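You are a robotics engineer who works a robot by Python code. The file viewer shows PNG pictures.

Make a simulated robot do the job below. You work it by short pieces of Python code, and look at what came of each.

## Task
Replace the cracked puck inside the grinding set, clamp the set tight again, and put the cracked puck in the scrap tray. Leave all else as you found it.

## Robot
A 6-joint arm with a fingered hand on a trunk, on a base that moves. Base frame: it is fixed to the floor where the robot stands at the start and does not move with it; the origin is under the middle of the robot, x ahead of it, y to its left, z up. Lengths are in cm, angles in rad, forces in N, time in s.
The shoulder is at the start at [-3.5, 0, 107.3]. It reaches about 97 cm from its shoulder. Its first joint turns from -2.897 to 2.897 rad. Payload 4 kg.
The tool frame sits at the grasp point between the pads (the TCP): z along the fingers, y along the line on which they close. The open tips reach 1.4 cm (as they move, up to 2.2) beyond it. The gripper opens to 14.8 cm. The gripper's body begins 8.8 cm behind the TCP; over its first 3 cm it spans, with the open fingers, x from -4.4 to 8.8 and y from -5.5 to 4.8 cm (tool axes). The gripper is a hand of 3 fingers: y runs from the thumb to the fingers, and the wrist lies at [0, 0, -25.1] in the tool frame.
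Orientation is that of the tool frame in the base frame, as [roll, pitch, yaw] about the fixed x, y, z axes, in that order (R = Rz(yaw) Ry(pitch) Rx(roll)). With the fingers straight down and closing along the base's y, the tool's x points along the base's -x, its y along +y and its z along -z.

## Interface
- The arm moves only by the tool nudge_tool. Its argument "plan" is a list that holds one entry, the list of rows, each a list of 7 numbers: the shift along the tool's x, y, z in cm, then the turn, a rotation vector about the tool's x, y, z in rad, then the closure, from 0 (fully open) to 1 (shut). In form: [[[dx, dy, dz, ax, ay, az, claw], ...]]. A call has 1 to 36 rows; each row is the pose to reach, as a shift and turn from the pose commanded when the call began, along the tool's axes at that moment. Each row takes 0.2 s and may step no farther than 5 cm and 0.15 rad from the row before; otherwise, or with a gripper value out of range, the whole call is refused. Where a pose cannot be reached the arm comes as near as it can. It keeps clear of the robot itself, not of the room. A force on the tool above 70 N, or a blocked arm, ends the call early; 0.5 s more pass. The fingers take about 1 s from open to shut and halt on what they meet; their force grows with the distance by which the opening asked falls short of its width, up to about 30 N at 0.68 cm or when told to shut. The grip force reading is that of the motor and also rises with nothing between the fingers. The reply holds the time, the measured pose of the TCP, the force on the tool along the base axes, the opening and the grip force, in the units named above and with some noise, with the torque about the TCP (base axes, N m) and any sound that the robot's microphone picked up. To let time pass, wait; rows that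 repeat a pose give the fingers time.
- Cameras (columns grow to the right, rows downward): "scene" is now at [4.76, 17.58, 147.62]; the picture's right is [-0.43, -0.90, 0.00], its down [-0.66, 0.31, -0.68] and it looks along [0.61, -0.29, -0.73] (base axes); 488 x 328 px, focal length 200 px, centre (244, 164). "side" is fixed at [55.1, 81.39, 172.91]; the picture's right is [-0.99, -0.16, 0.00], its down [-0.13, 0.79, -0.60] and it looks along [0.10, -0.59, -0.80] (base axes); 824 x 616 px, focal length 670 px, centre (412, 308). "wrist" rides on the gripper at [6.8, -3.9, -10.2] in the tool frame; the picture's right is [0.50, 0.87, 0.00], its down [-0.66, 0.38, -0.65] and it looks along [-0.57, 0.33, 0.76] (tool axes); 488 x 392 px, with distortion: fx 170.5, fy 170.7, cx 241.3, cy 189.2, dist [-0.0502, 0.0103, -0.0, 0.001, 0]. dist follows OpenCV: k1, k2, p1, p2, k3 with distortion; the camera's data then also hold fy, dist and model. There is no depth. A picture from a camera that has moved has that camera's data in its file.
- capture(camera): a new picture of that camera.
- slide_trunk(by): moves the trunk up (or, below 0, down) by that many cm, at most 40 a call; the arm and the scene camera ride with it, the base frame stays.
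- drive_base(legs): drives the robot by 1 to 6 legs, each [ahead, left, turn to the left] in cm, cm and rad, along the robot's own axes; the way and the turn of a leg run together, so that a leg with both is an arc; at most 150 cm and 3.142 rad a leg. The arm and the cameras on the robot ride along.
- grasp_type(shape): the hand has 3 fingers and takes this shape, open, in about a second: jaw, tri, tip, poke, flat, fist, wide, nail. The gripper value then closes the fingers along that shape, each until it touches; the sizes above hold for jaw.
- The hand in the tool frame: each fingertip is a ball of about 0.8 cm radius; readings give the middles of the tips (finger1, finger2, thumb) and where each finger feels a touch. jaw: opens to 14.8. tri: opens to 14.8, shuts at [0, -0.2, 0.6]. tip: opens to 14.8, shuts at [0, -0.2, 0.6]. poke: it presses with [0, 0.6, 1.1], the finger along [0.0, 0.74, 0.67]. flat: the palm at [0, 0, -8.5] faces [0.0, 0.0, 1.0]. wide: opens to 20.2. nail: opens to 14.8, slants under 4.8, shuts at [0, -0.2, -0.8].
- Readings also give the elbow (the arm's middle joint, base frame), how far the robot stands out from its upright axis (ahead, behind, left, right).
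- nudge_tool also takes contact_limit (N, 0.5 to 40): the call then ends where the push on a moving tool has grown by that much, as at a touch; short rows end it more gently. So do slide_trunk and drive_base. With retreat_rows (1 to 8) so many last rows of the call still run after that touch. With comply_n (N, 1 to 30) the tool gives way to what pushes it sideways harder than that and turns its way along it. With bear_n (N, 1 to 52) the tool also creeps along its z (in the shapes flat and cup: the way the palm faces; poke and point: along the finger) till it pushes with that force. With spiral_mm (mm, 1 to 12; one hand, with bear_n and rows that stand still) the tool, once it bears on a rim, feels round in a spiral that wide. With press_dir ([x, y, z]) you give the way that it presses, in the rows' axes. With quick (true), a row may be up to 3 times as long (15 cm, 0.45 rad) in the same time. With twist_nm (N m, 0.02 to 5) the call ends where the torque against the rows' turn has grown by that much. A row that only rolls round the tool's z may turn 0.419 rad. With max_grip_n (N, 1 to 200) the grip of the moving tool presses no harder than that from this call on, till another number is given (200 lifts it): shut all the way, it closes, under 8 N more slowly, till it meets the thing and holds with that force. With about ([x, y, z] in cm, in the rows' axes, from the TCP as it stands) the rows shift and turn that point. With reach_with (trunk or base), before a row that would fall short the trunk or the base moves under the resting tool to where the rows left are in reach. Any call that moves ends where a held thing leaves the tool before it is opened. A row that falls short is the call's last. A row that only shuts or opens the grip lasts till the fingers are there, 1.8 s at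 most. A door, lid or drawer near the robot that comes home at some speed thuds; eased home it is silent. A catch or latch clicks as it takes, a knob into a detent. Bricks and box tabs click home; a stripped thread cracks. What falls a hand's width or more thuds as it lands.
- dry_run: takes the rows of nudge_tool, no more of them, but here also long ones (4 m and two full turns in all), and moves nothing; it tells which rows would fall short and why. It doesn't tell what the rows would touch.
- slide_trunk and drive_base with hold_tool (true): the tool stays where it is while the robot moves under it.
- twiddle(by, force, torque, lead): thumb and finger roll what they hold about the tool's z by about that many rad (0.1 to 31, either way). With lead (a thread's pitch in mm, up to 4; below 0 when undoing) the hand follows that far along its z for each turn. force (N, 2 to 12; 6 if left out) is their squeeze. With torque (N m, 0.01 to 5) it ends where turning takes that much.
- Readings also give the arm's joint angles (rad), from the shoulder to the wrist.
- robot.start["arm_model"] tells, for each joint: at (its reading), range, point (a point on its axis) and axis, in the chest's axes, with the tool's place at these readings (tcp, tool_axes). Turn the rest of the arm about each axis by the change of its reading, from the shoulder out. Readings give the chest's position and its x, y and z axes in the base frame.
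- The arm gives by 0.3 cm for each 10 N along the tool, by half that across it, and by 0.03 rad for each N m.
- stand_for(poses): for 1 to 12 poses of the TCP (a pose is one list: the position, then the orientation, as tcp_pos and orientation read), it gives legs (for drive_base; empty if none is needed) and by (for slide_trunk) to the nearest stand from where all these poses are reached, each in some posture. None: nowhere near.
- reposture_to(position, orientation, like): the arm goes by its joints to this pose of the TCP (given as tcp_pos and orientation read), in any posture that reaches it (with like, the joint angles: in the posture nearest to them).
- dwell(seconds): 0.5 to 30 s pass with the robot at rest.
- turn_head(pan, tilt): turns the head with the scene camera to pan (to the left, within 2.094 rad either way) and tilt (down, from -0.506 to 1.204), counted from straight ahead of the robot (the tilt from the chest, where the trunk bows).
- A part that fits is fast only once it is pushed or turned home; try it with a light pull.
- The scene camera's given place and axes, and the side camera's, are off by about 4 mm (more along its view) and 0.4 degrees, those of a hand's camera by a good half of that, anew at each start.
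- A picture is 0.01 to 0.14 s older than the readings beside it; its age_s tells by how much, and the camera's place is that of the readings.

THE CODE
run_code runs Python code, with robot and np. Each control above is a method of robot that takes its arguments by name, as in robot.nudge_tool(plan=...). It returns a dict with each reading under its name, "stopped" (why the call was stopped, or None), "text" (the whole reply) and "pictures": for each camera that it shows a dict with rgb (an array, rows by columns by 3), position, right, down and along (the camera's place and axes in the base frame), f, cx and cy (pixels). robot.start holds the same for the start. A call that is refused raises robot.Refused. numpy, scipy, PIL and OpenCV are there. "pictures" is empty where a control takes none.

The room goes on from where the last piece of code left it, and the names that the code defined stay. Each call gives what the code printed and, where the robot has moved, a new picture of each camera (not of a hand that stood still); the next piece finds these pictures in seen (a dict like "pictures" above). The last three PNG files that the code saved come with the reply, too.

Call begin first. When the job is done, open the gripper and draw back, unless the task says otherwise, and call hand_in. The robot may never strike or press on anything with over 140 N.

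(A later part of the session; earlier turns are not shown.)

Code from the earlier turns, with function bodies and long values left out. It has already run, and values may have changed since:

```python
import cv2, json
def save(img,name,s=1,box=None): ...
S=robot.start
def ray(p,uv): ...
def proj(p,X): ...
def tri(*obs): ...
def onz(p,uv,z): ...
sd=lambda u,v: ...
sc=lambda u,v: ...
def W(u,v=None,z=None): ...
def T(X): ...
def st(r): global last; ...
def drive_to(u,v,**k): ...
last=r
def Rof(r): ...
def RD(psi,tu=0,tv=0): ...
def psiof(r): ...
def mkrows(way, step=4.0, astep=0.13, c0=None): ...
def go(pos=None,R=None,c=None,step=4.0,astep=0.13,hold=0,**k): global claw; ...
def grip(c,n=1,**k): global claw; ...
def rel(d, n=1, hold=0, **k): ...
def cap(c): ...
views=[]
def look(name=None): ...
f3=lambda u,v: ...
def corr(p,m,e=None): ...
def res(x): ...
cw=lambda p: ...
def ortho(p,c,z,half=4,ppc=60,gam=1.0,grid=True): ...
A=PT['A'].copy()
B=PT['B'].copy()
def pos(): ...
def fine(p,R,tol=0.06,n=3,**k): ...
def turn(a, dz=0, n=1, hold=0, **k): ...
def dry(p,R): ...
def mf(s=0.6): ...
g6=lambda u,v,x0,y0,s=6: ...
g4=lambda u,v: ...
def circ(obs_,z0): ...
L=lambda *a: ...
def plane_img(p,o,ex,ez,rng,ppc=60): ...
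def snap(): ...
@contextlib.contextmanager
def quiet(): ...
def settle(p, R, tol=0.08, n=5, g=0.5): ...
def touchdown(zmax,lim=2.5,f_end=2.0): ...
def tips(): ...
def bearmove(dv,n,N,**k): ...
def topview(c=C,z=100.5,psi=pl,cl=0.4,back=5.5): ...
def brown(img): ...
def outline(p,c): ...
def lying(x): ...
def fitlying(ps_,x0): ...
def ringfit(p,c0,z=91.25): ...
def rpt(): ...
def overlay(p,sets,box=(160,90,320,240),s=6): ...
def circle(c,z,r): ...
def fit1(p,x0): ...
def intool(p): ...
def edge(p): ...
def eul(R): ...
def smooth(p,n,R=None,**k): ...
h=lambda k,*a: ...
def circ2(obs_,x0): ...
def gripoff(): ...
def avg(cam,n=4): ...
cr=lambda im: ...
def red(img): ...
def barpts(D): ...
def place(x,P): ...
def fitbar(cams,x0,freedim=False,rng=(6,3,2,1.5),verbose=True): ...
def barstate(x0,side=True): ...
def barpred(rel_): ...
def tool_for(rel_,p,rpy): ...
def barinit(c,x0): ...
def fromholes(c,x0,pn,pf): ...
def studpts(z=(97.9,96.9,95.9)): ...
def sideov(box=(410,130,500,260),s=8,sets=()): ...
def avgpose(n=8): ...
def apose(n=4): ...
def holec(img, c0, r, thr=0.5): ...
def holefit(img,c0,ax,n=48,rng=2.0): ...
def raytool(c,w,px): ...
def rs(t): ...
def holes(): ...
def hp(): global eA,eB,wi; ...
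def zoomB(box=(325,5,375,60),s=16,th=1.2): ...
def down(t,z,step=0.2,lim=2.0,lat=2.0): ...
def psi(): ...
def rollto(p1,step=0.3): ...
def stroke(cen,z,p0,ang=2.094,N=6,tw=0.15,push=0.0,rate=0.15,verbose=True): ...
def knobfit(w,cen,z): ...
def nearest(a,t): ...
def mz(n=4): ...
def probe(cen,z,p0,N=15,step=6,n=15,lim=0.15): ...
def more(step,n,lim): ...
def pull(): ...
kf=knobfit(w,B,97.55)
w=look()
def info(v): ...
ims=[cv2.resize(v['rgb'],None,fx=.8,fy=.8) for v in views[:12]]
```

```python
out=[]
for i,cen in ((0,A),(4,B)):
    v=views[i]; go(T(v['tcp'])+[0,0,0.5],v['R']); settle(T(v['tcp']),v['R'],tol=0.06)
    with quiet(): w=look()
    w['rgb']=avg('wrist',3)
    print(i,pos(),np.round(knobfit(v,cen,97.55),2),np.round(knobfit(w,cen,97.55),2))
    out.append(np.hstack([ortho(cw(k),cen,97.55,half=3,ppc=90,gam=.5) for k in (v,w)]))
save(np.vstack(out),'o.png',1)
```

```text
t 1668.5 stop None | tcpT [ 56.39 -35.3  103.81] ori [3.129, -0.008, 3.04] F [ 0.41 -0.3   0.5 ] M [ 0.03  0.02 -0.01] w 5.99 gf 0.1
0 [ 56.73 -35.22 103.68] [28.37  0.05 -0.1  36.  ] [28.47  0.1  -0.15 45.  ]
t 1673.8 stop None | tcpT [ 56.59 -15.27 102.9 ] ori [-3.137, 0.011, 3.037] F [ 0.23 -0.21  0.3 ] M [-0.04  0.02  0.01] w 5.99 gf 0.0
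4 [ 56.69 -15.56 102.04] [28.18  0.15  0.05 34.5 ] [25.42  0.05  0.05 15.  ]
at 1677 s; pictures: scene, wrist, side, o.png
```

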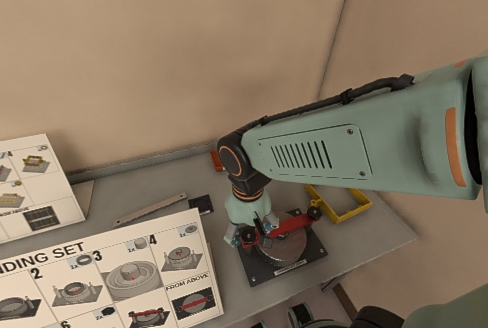

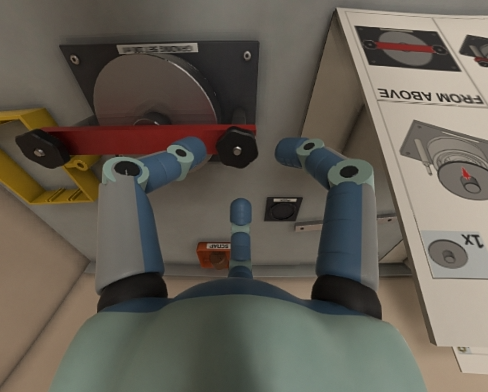

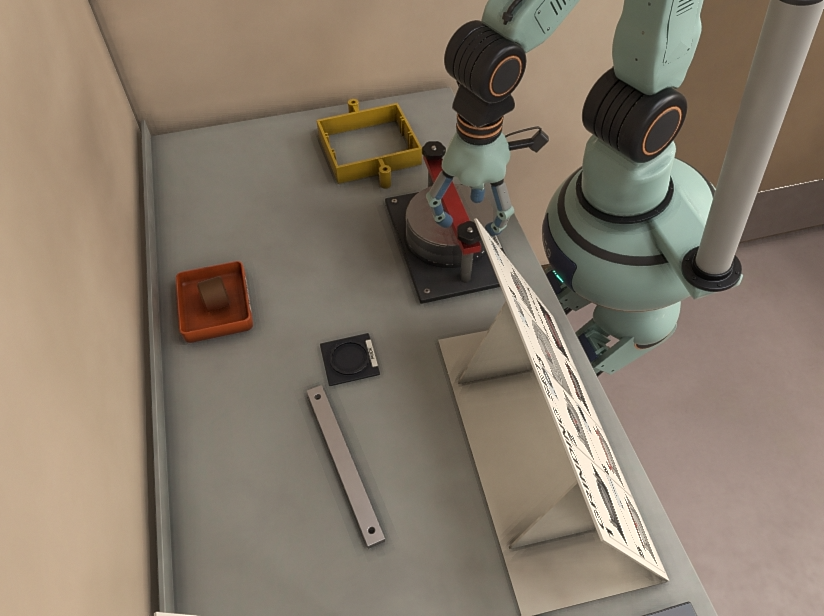

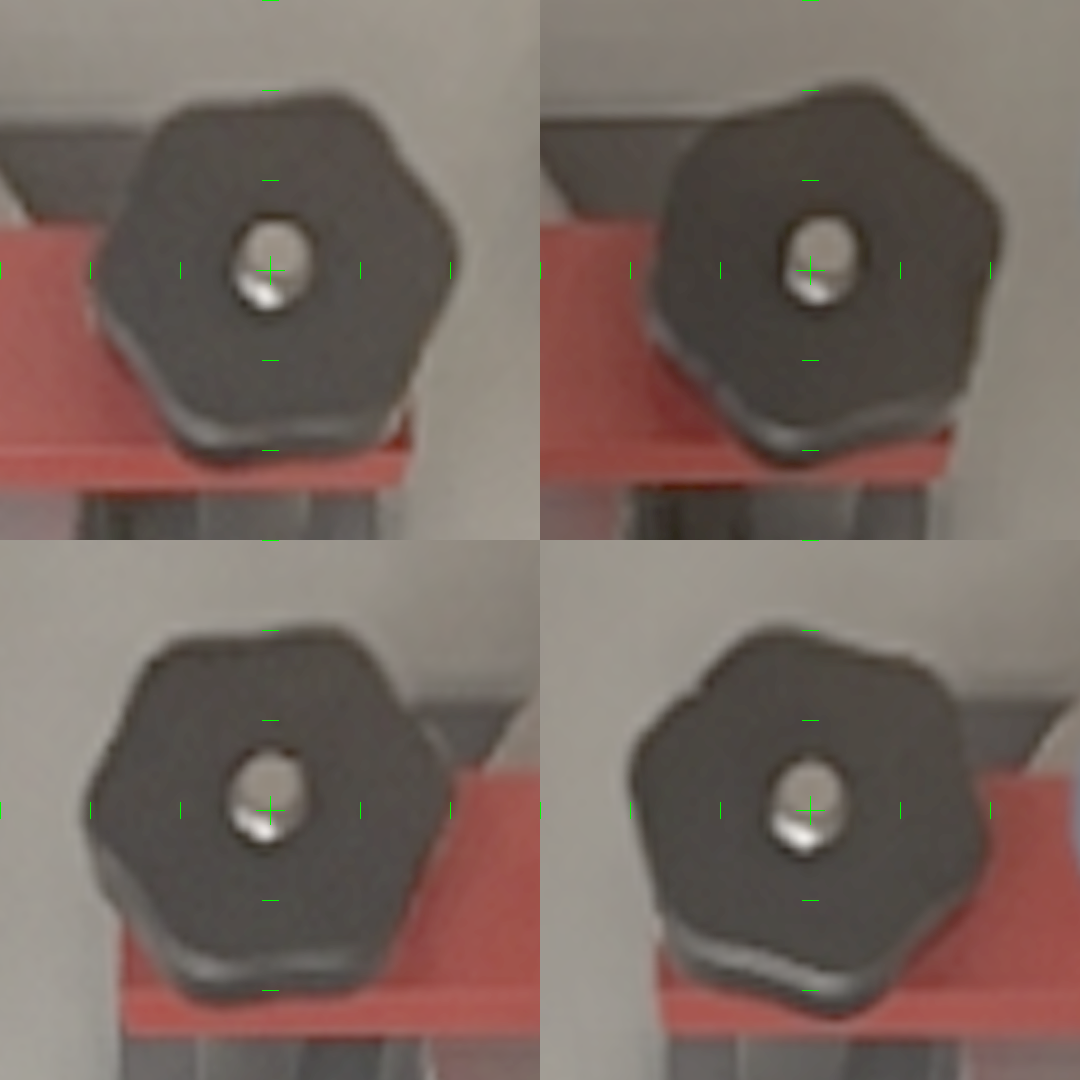

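```python
for cen,M,a in ((np.array([56.58,-15.88]),B,15),(np.array([56.58,-35.88]),A,-15)):
    with quiet():
        go([*cen,102.5],np.radians(a)); go([*cen,99.8],np.radians(a)); settle([*cen,97.7],np.radians(a))
    probe(cen,97.65,a,N=26,step=3,n=9,lim=0.335)
    with quiet():
        grip(1.0,2,max_grip_n=6); grip(0.6,2); w=look()
    print('knob',np.round(knobfit(w,M,97.55),2))
    with quiet(): smooth(pos()+[0,0,5.5],10)
```

```text
grip [ 56.69 -15.84  97.62] [-0.06  0.06] 25.9 (np.float64(0.14), array([ 0.47, -1.58,  0.15]))
psi 12.3 Mz 0.145 [-0.3  -0.49  0.18] w 3.69 gf 25.3 []
psi 9.7 Mz 0.180 [0.66 0.19 0.22] w 3.69 gf 26.5 []
psi 6.5 Mz 0.232 [ 0.3  -0.25 -0.1 ] w 3.69 gf 25.9 []
psi 4.0 Mz 0.310 [0.18 0.47 0.25] w 3.7 gf 26.4 []
psi 0.9 Mz 0.365 [-0.24  0.02 -0.28] w 3.72 gf 25.9 []
knob [27.66 -0.    0.05  9.  ]
grip [ 56.55 -35.99  97.54] [0.24 0.04] 25.9 (np.float64(-0.05), array([-2.21, -2.71, -0.35]))
psi -17.5 Mz 0.100 [-3.08 -0.75  0.25] w 3.57 gf 25.6 []
psi -20.4 Mz 0.208 [-2.47  0.29  0.08] w 3.55 gf 26.5 []
psi -23.5 Mz 0.275 [-0.1   0.45 -2.73] w 3.55 gf 26.1 []
psi -26.3 Mz 0.352 [-0.45 -0.4   0.03] w 3.56 gf 26.4 []
knob [25.04  0.3   0.05 42.  ]
at 1730 s; pictures: scene, wrist, side
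```

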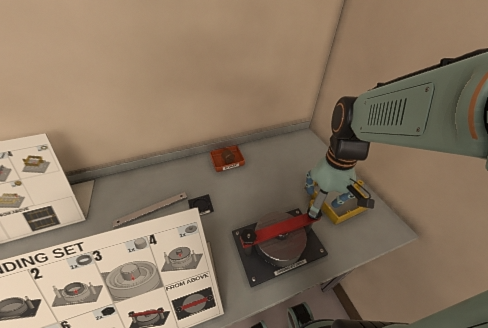

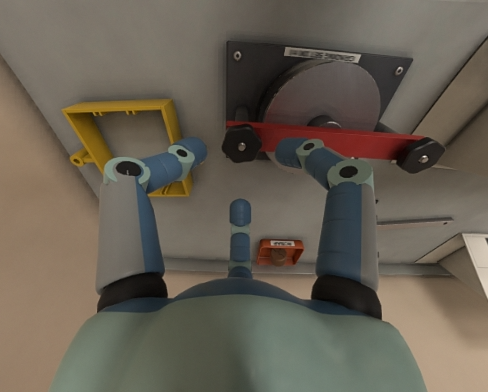

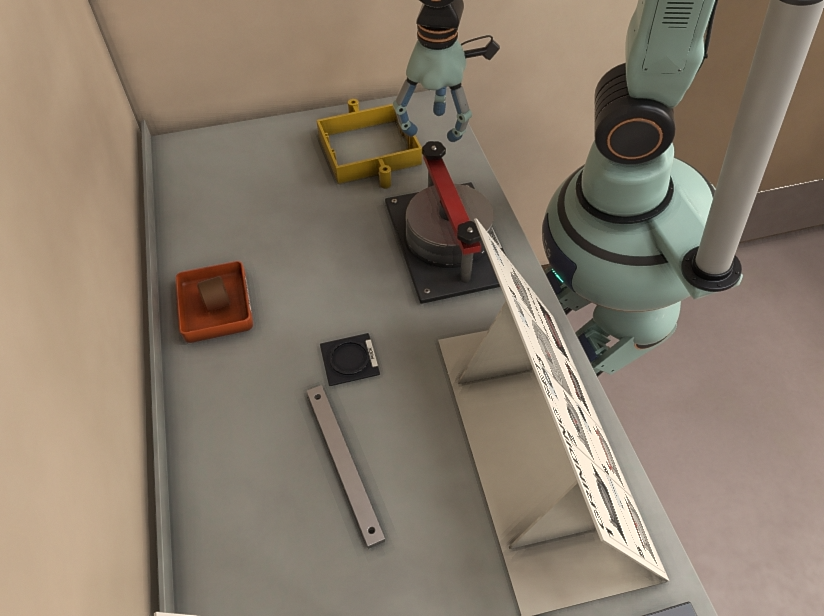

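```python
go([58,-37,114],np.radians(-26),c=0.0,hold=2)
go([62,-44,122],np.radians(-26),c=0.0,hold=1)
st(robot.dwell(seconds=2))
a=S['pictures']['side']['rgb'] if 'pictures' in S else S['side']['rgb']
b=avg('side',4)
save(np.hstack([a[85:590,150:680],b[85:590,150:680]]),'s.png',1.6)
save(np.hstack([a[130:310,380:510],b[130:310,380:510]]),'s2.png',5)
p=look(); save(p['rgb'],'w.png',2)
```

```text
t 1731.1 stop None | tcpT [ 57.65 -36.96 113.93] ori [3.141, -0.004, 3.113] F [-0.01 -0.76  0.3 ] M [0. 0. 0.] w 14.73 gf 0.0
t 1732.3 stop None | tcpT [ 62.22 -43.98 122.11] ori [3.14, 0.005, 3.114] F [-0.91  0.41 -1.1 ] M [-0.02 -0.   -0.01] w 14.72 gf 0.1
t 1734.3 stop None | tcpT [ 62.25 -43.99 122.08] ori [-3.141, 0.005, 3.114] F [-0.02  0.45 -0.3 ] M [-0.01  0.03  0.01] w 14.72 gf 0.1
t 1734.8 stop None | tcpT [ 62.25 -43.99 122.08] ori [-3.141, 0.005, 3.114] F [0.45 0.02 0.6 ] M [ 0.01 -0.03 -0.01] w 14.72 gf 0.2
at 1735 s; pictures: scene, wrist, side, s.png, s2.png, w.png
```

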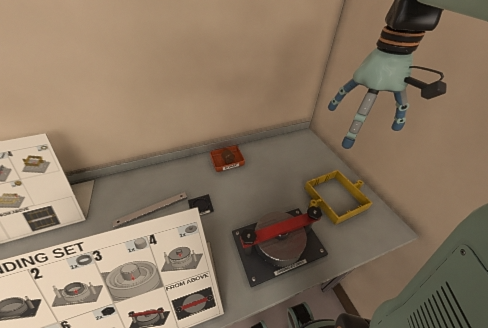

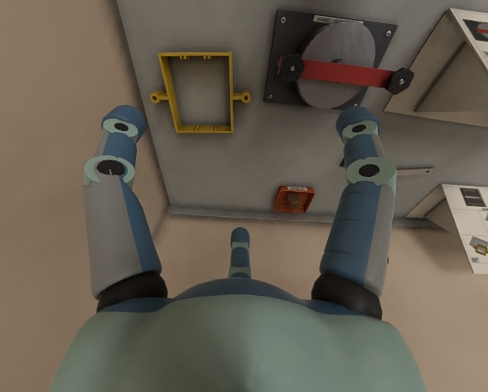

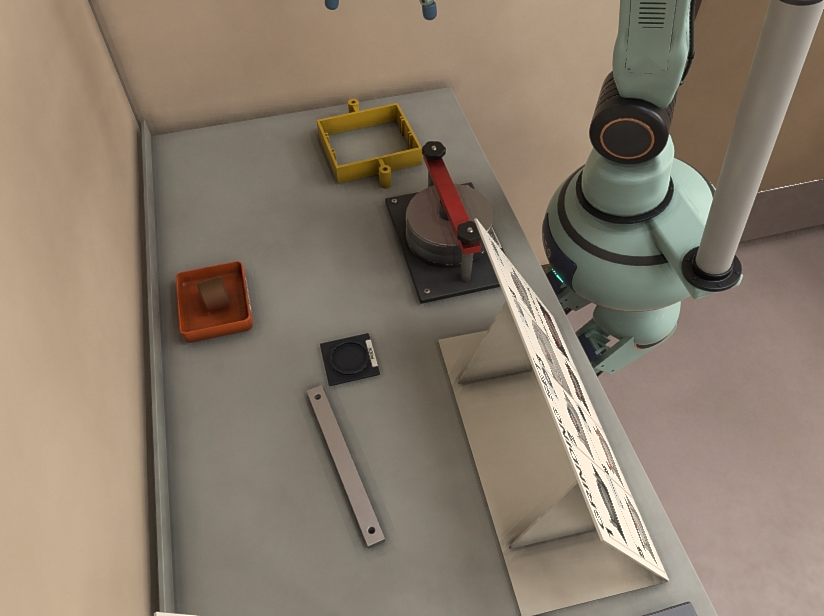

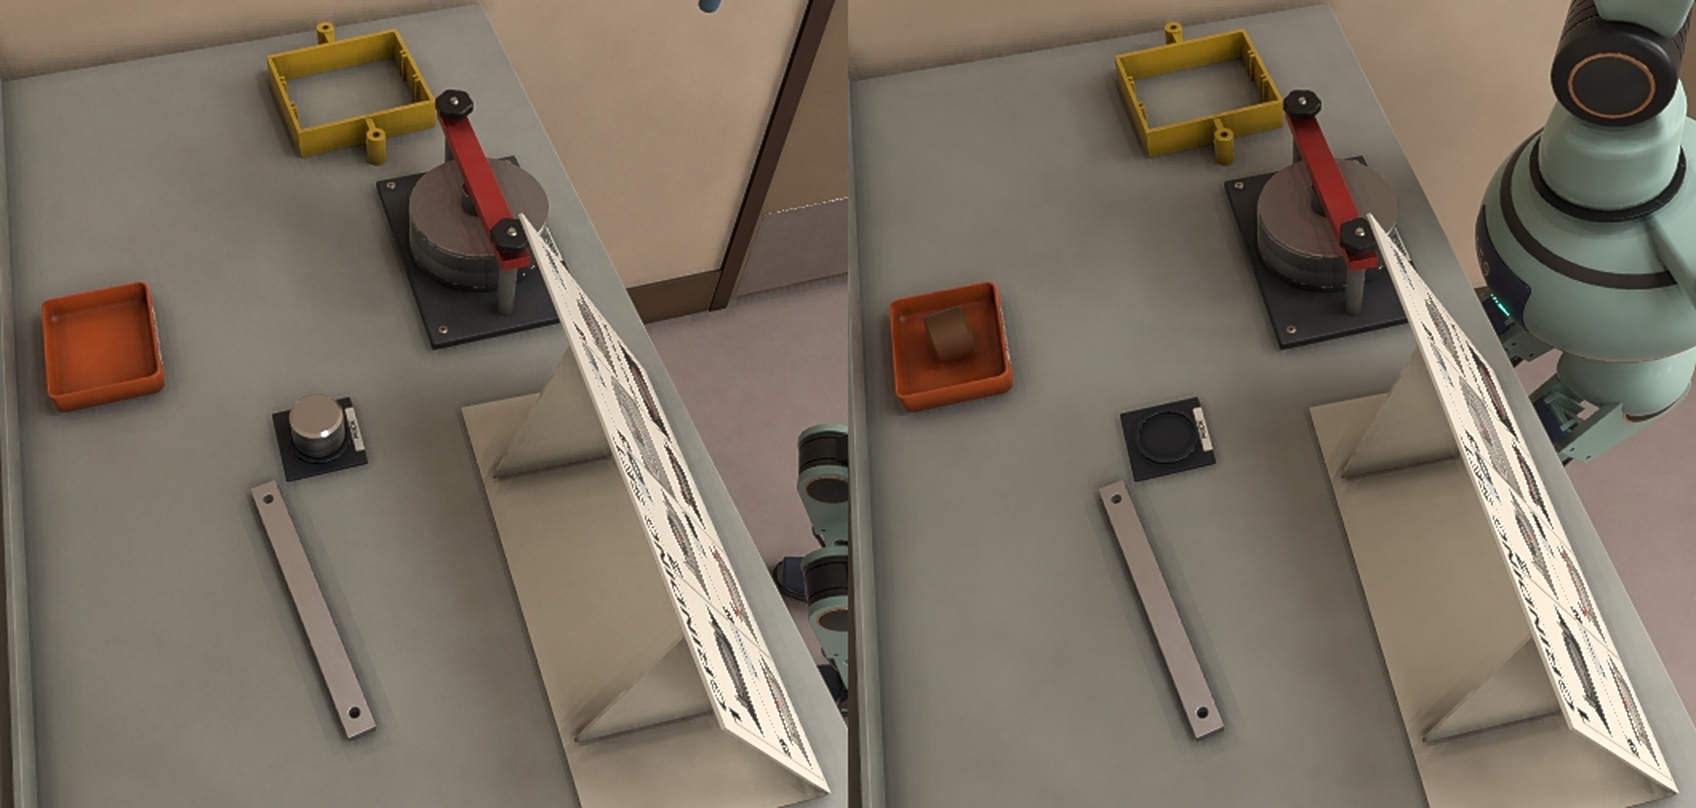

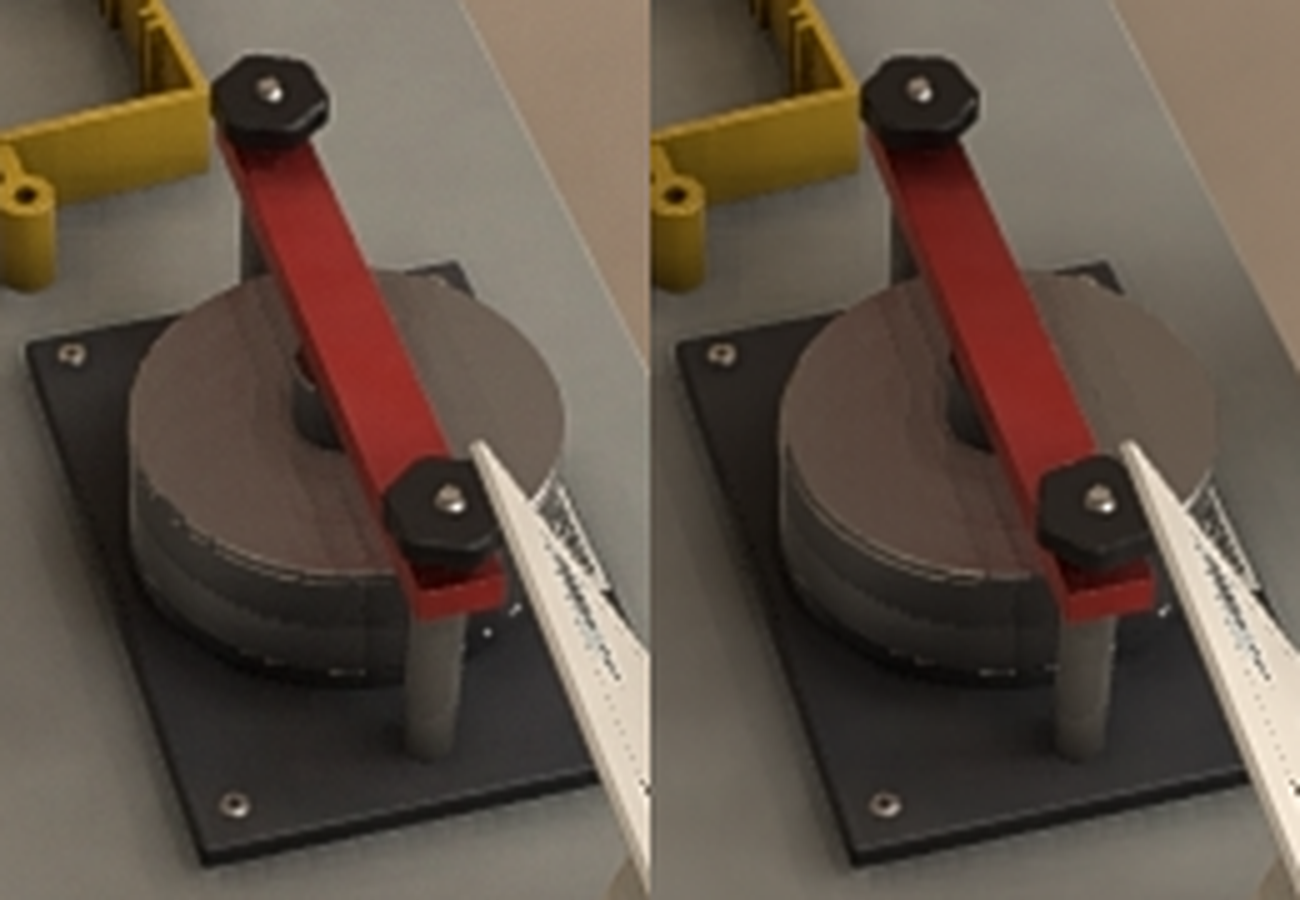

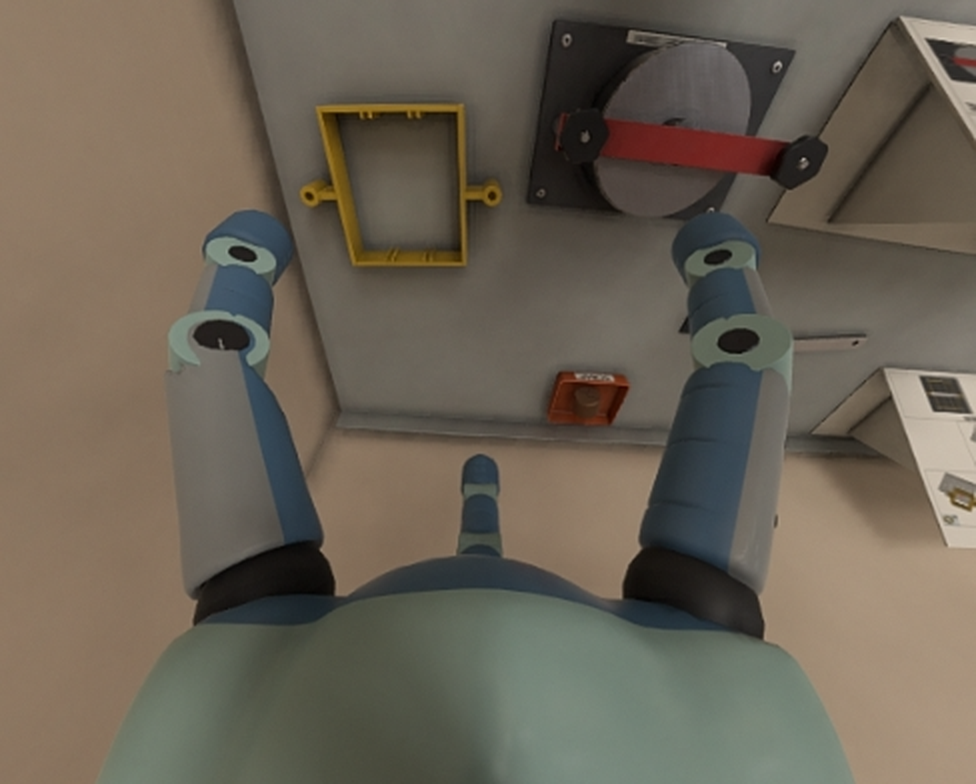

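Request:
hand_in()

```text
Handed in.
```

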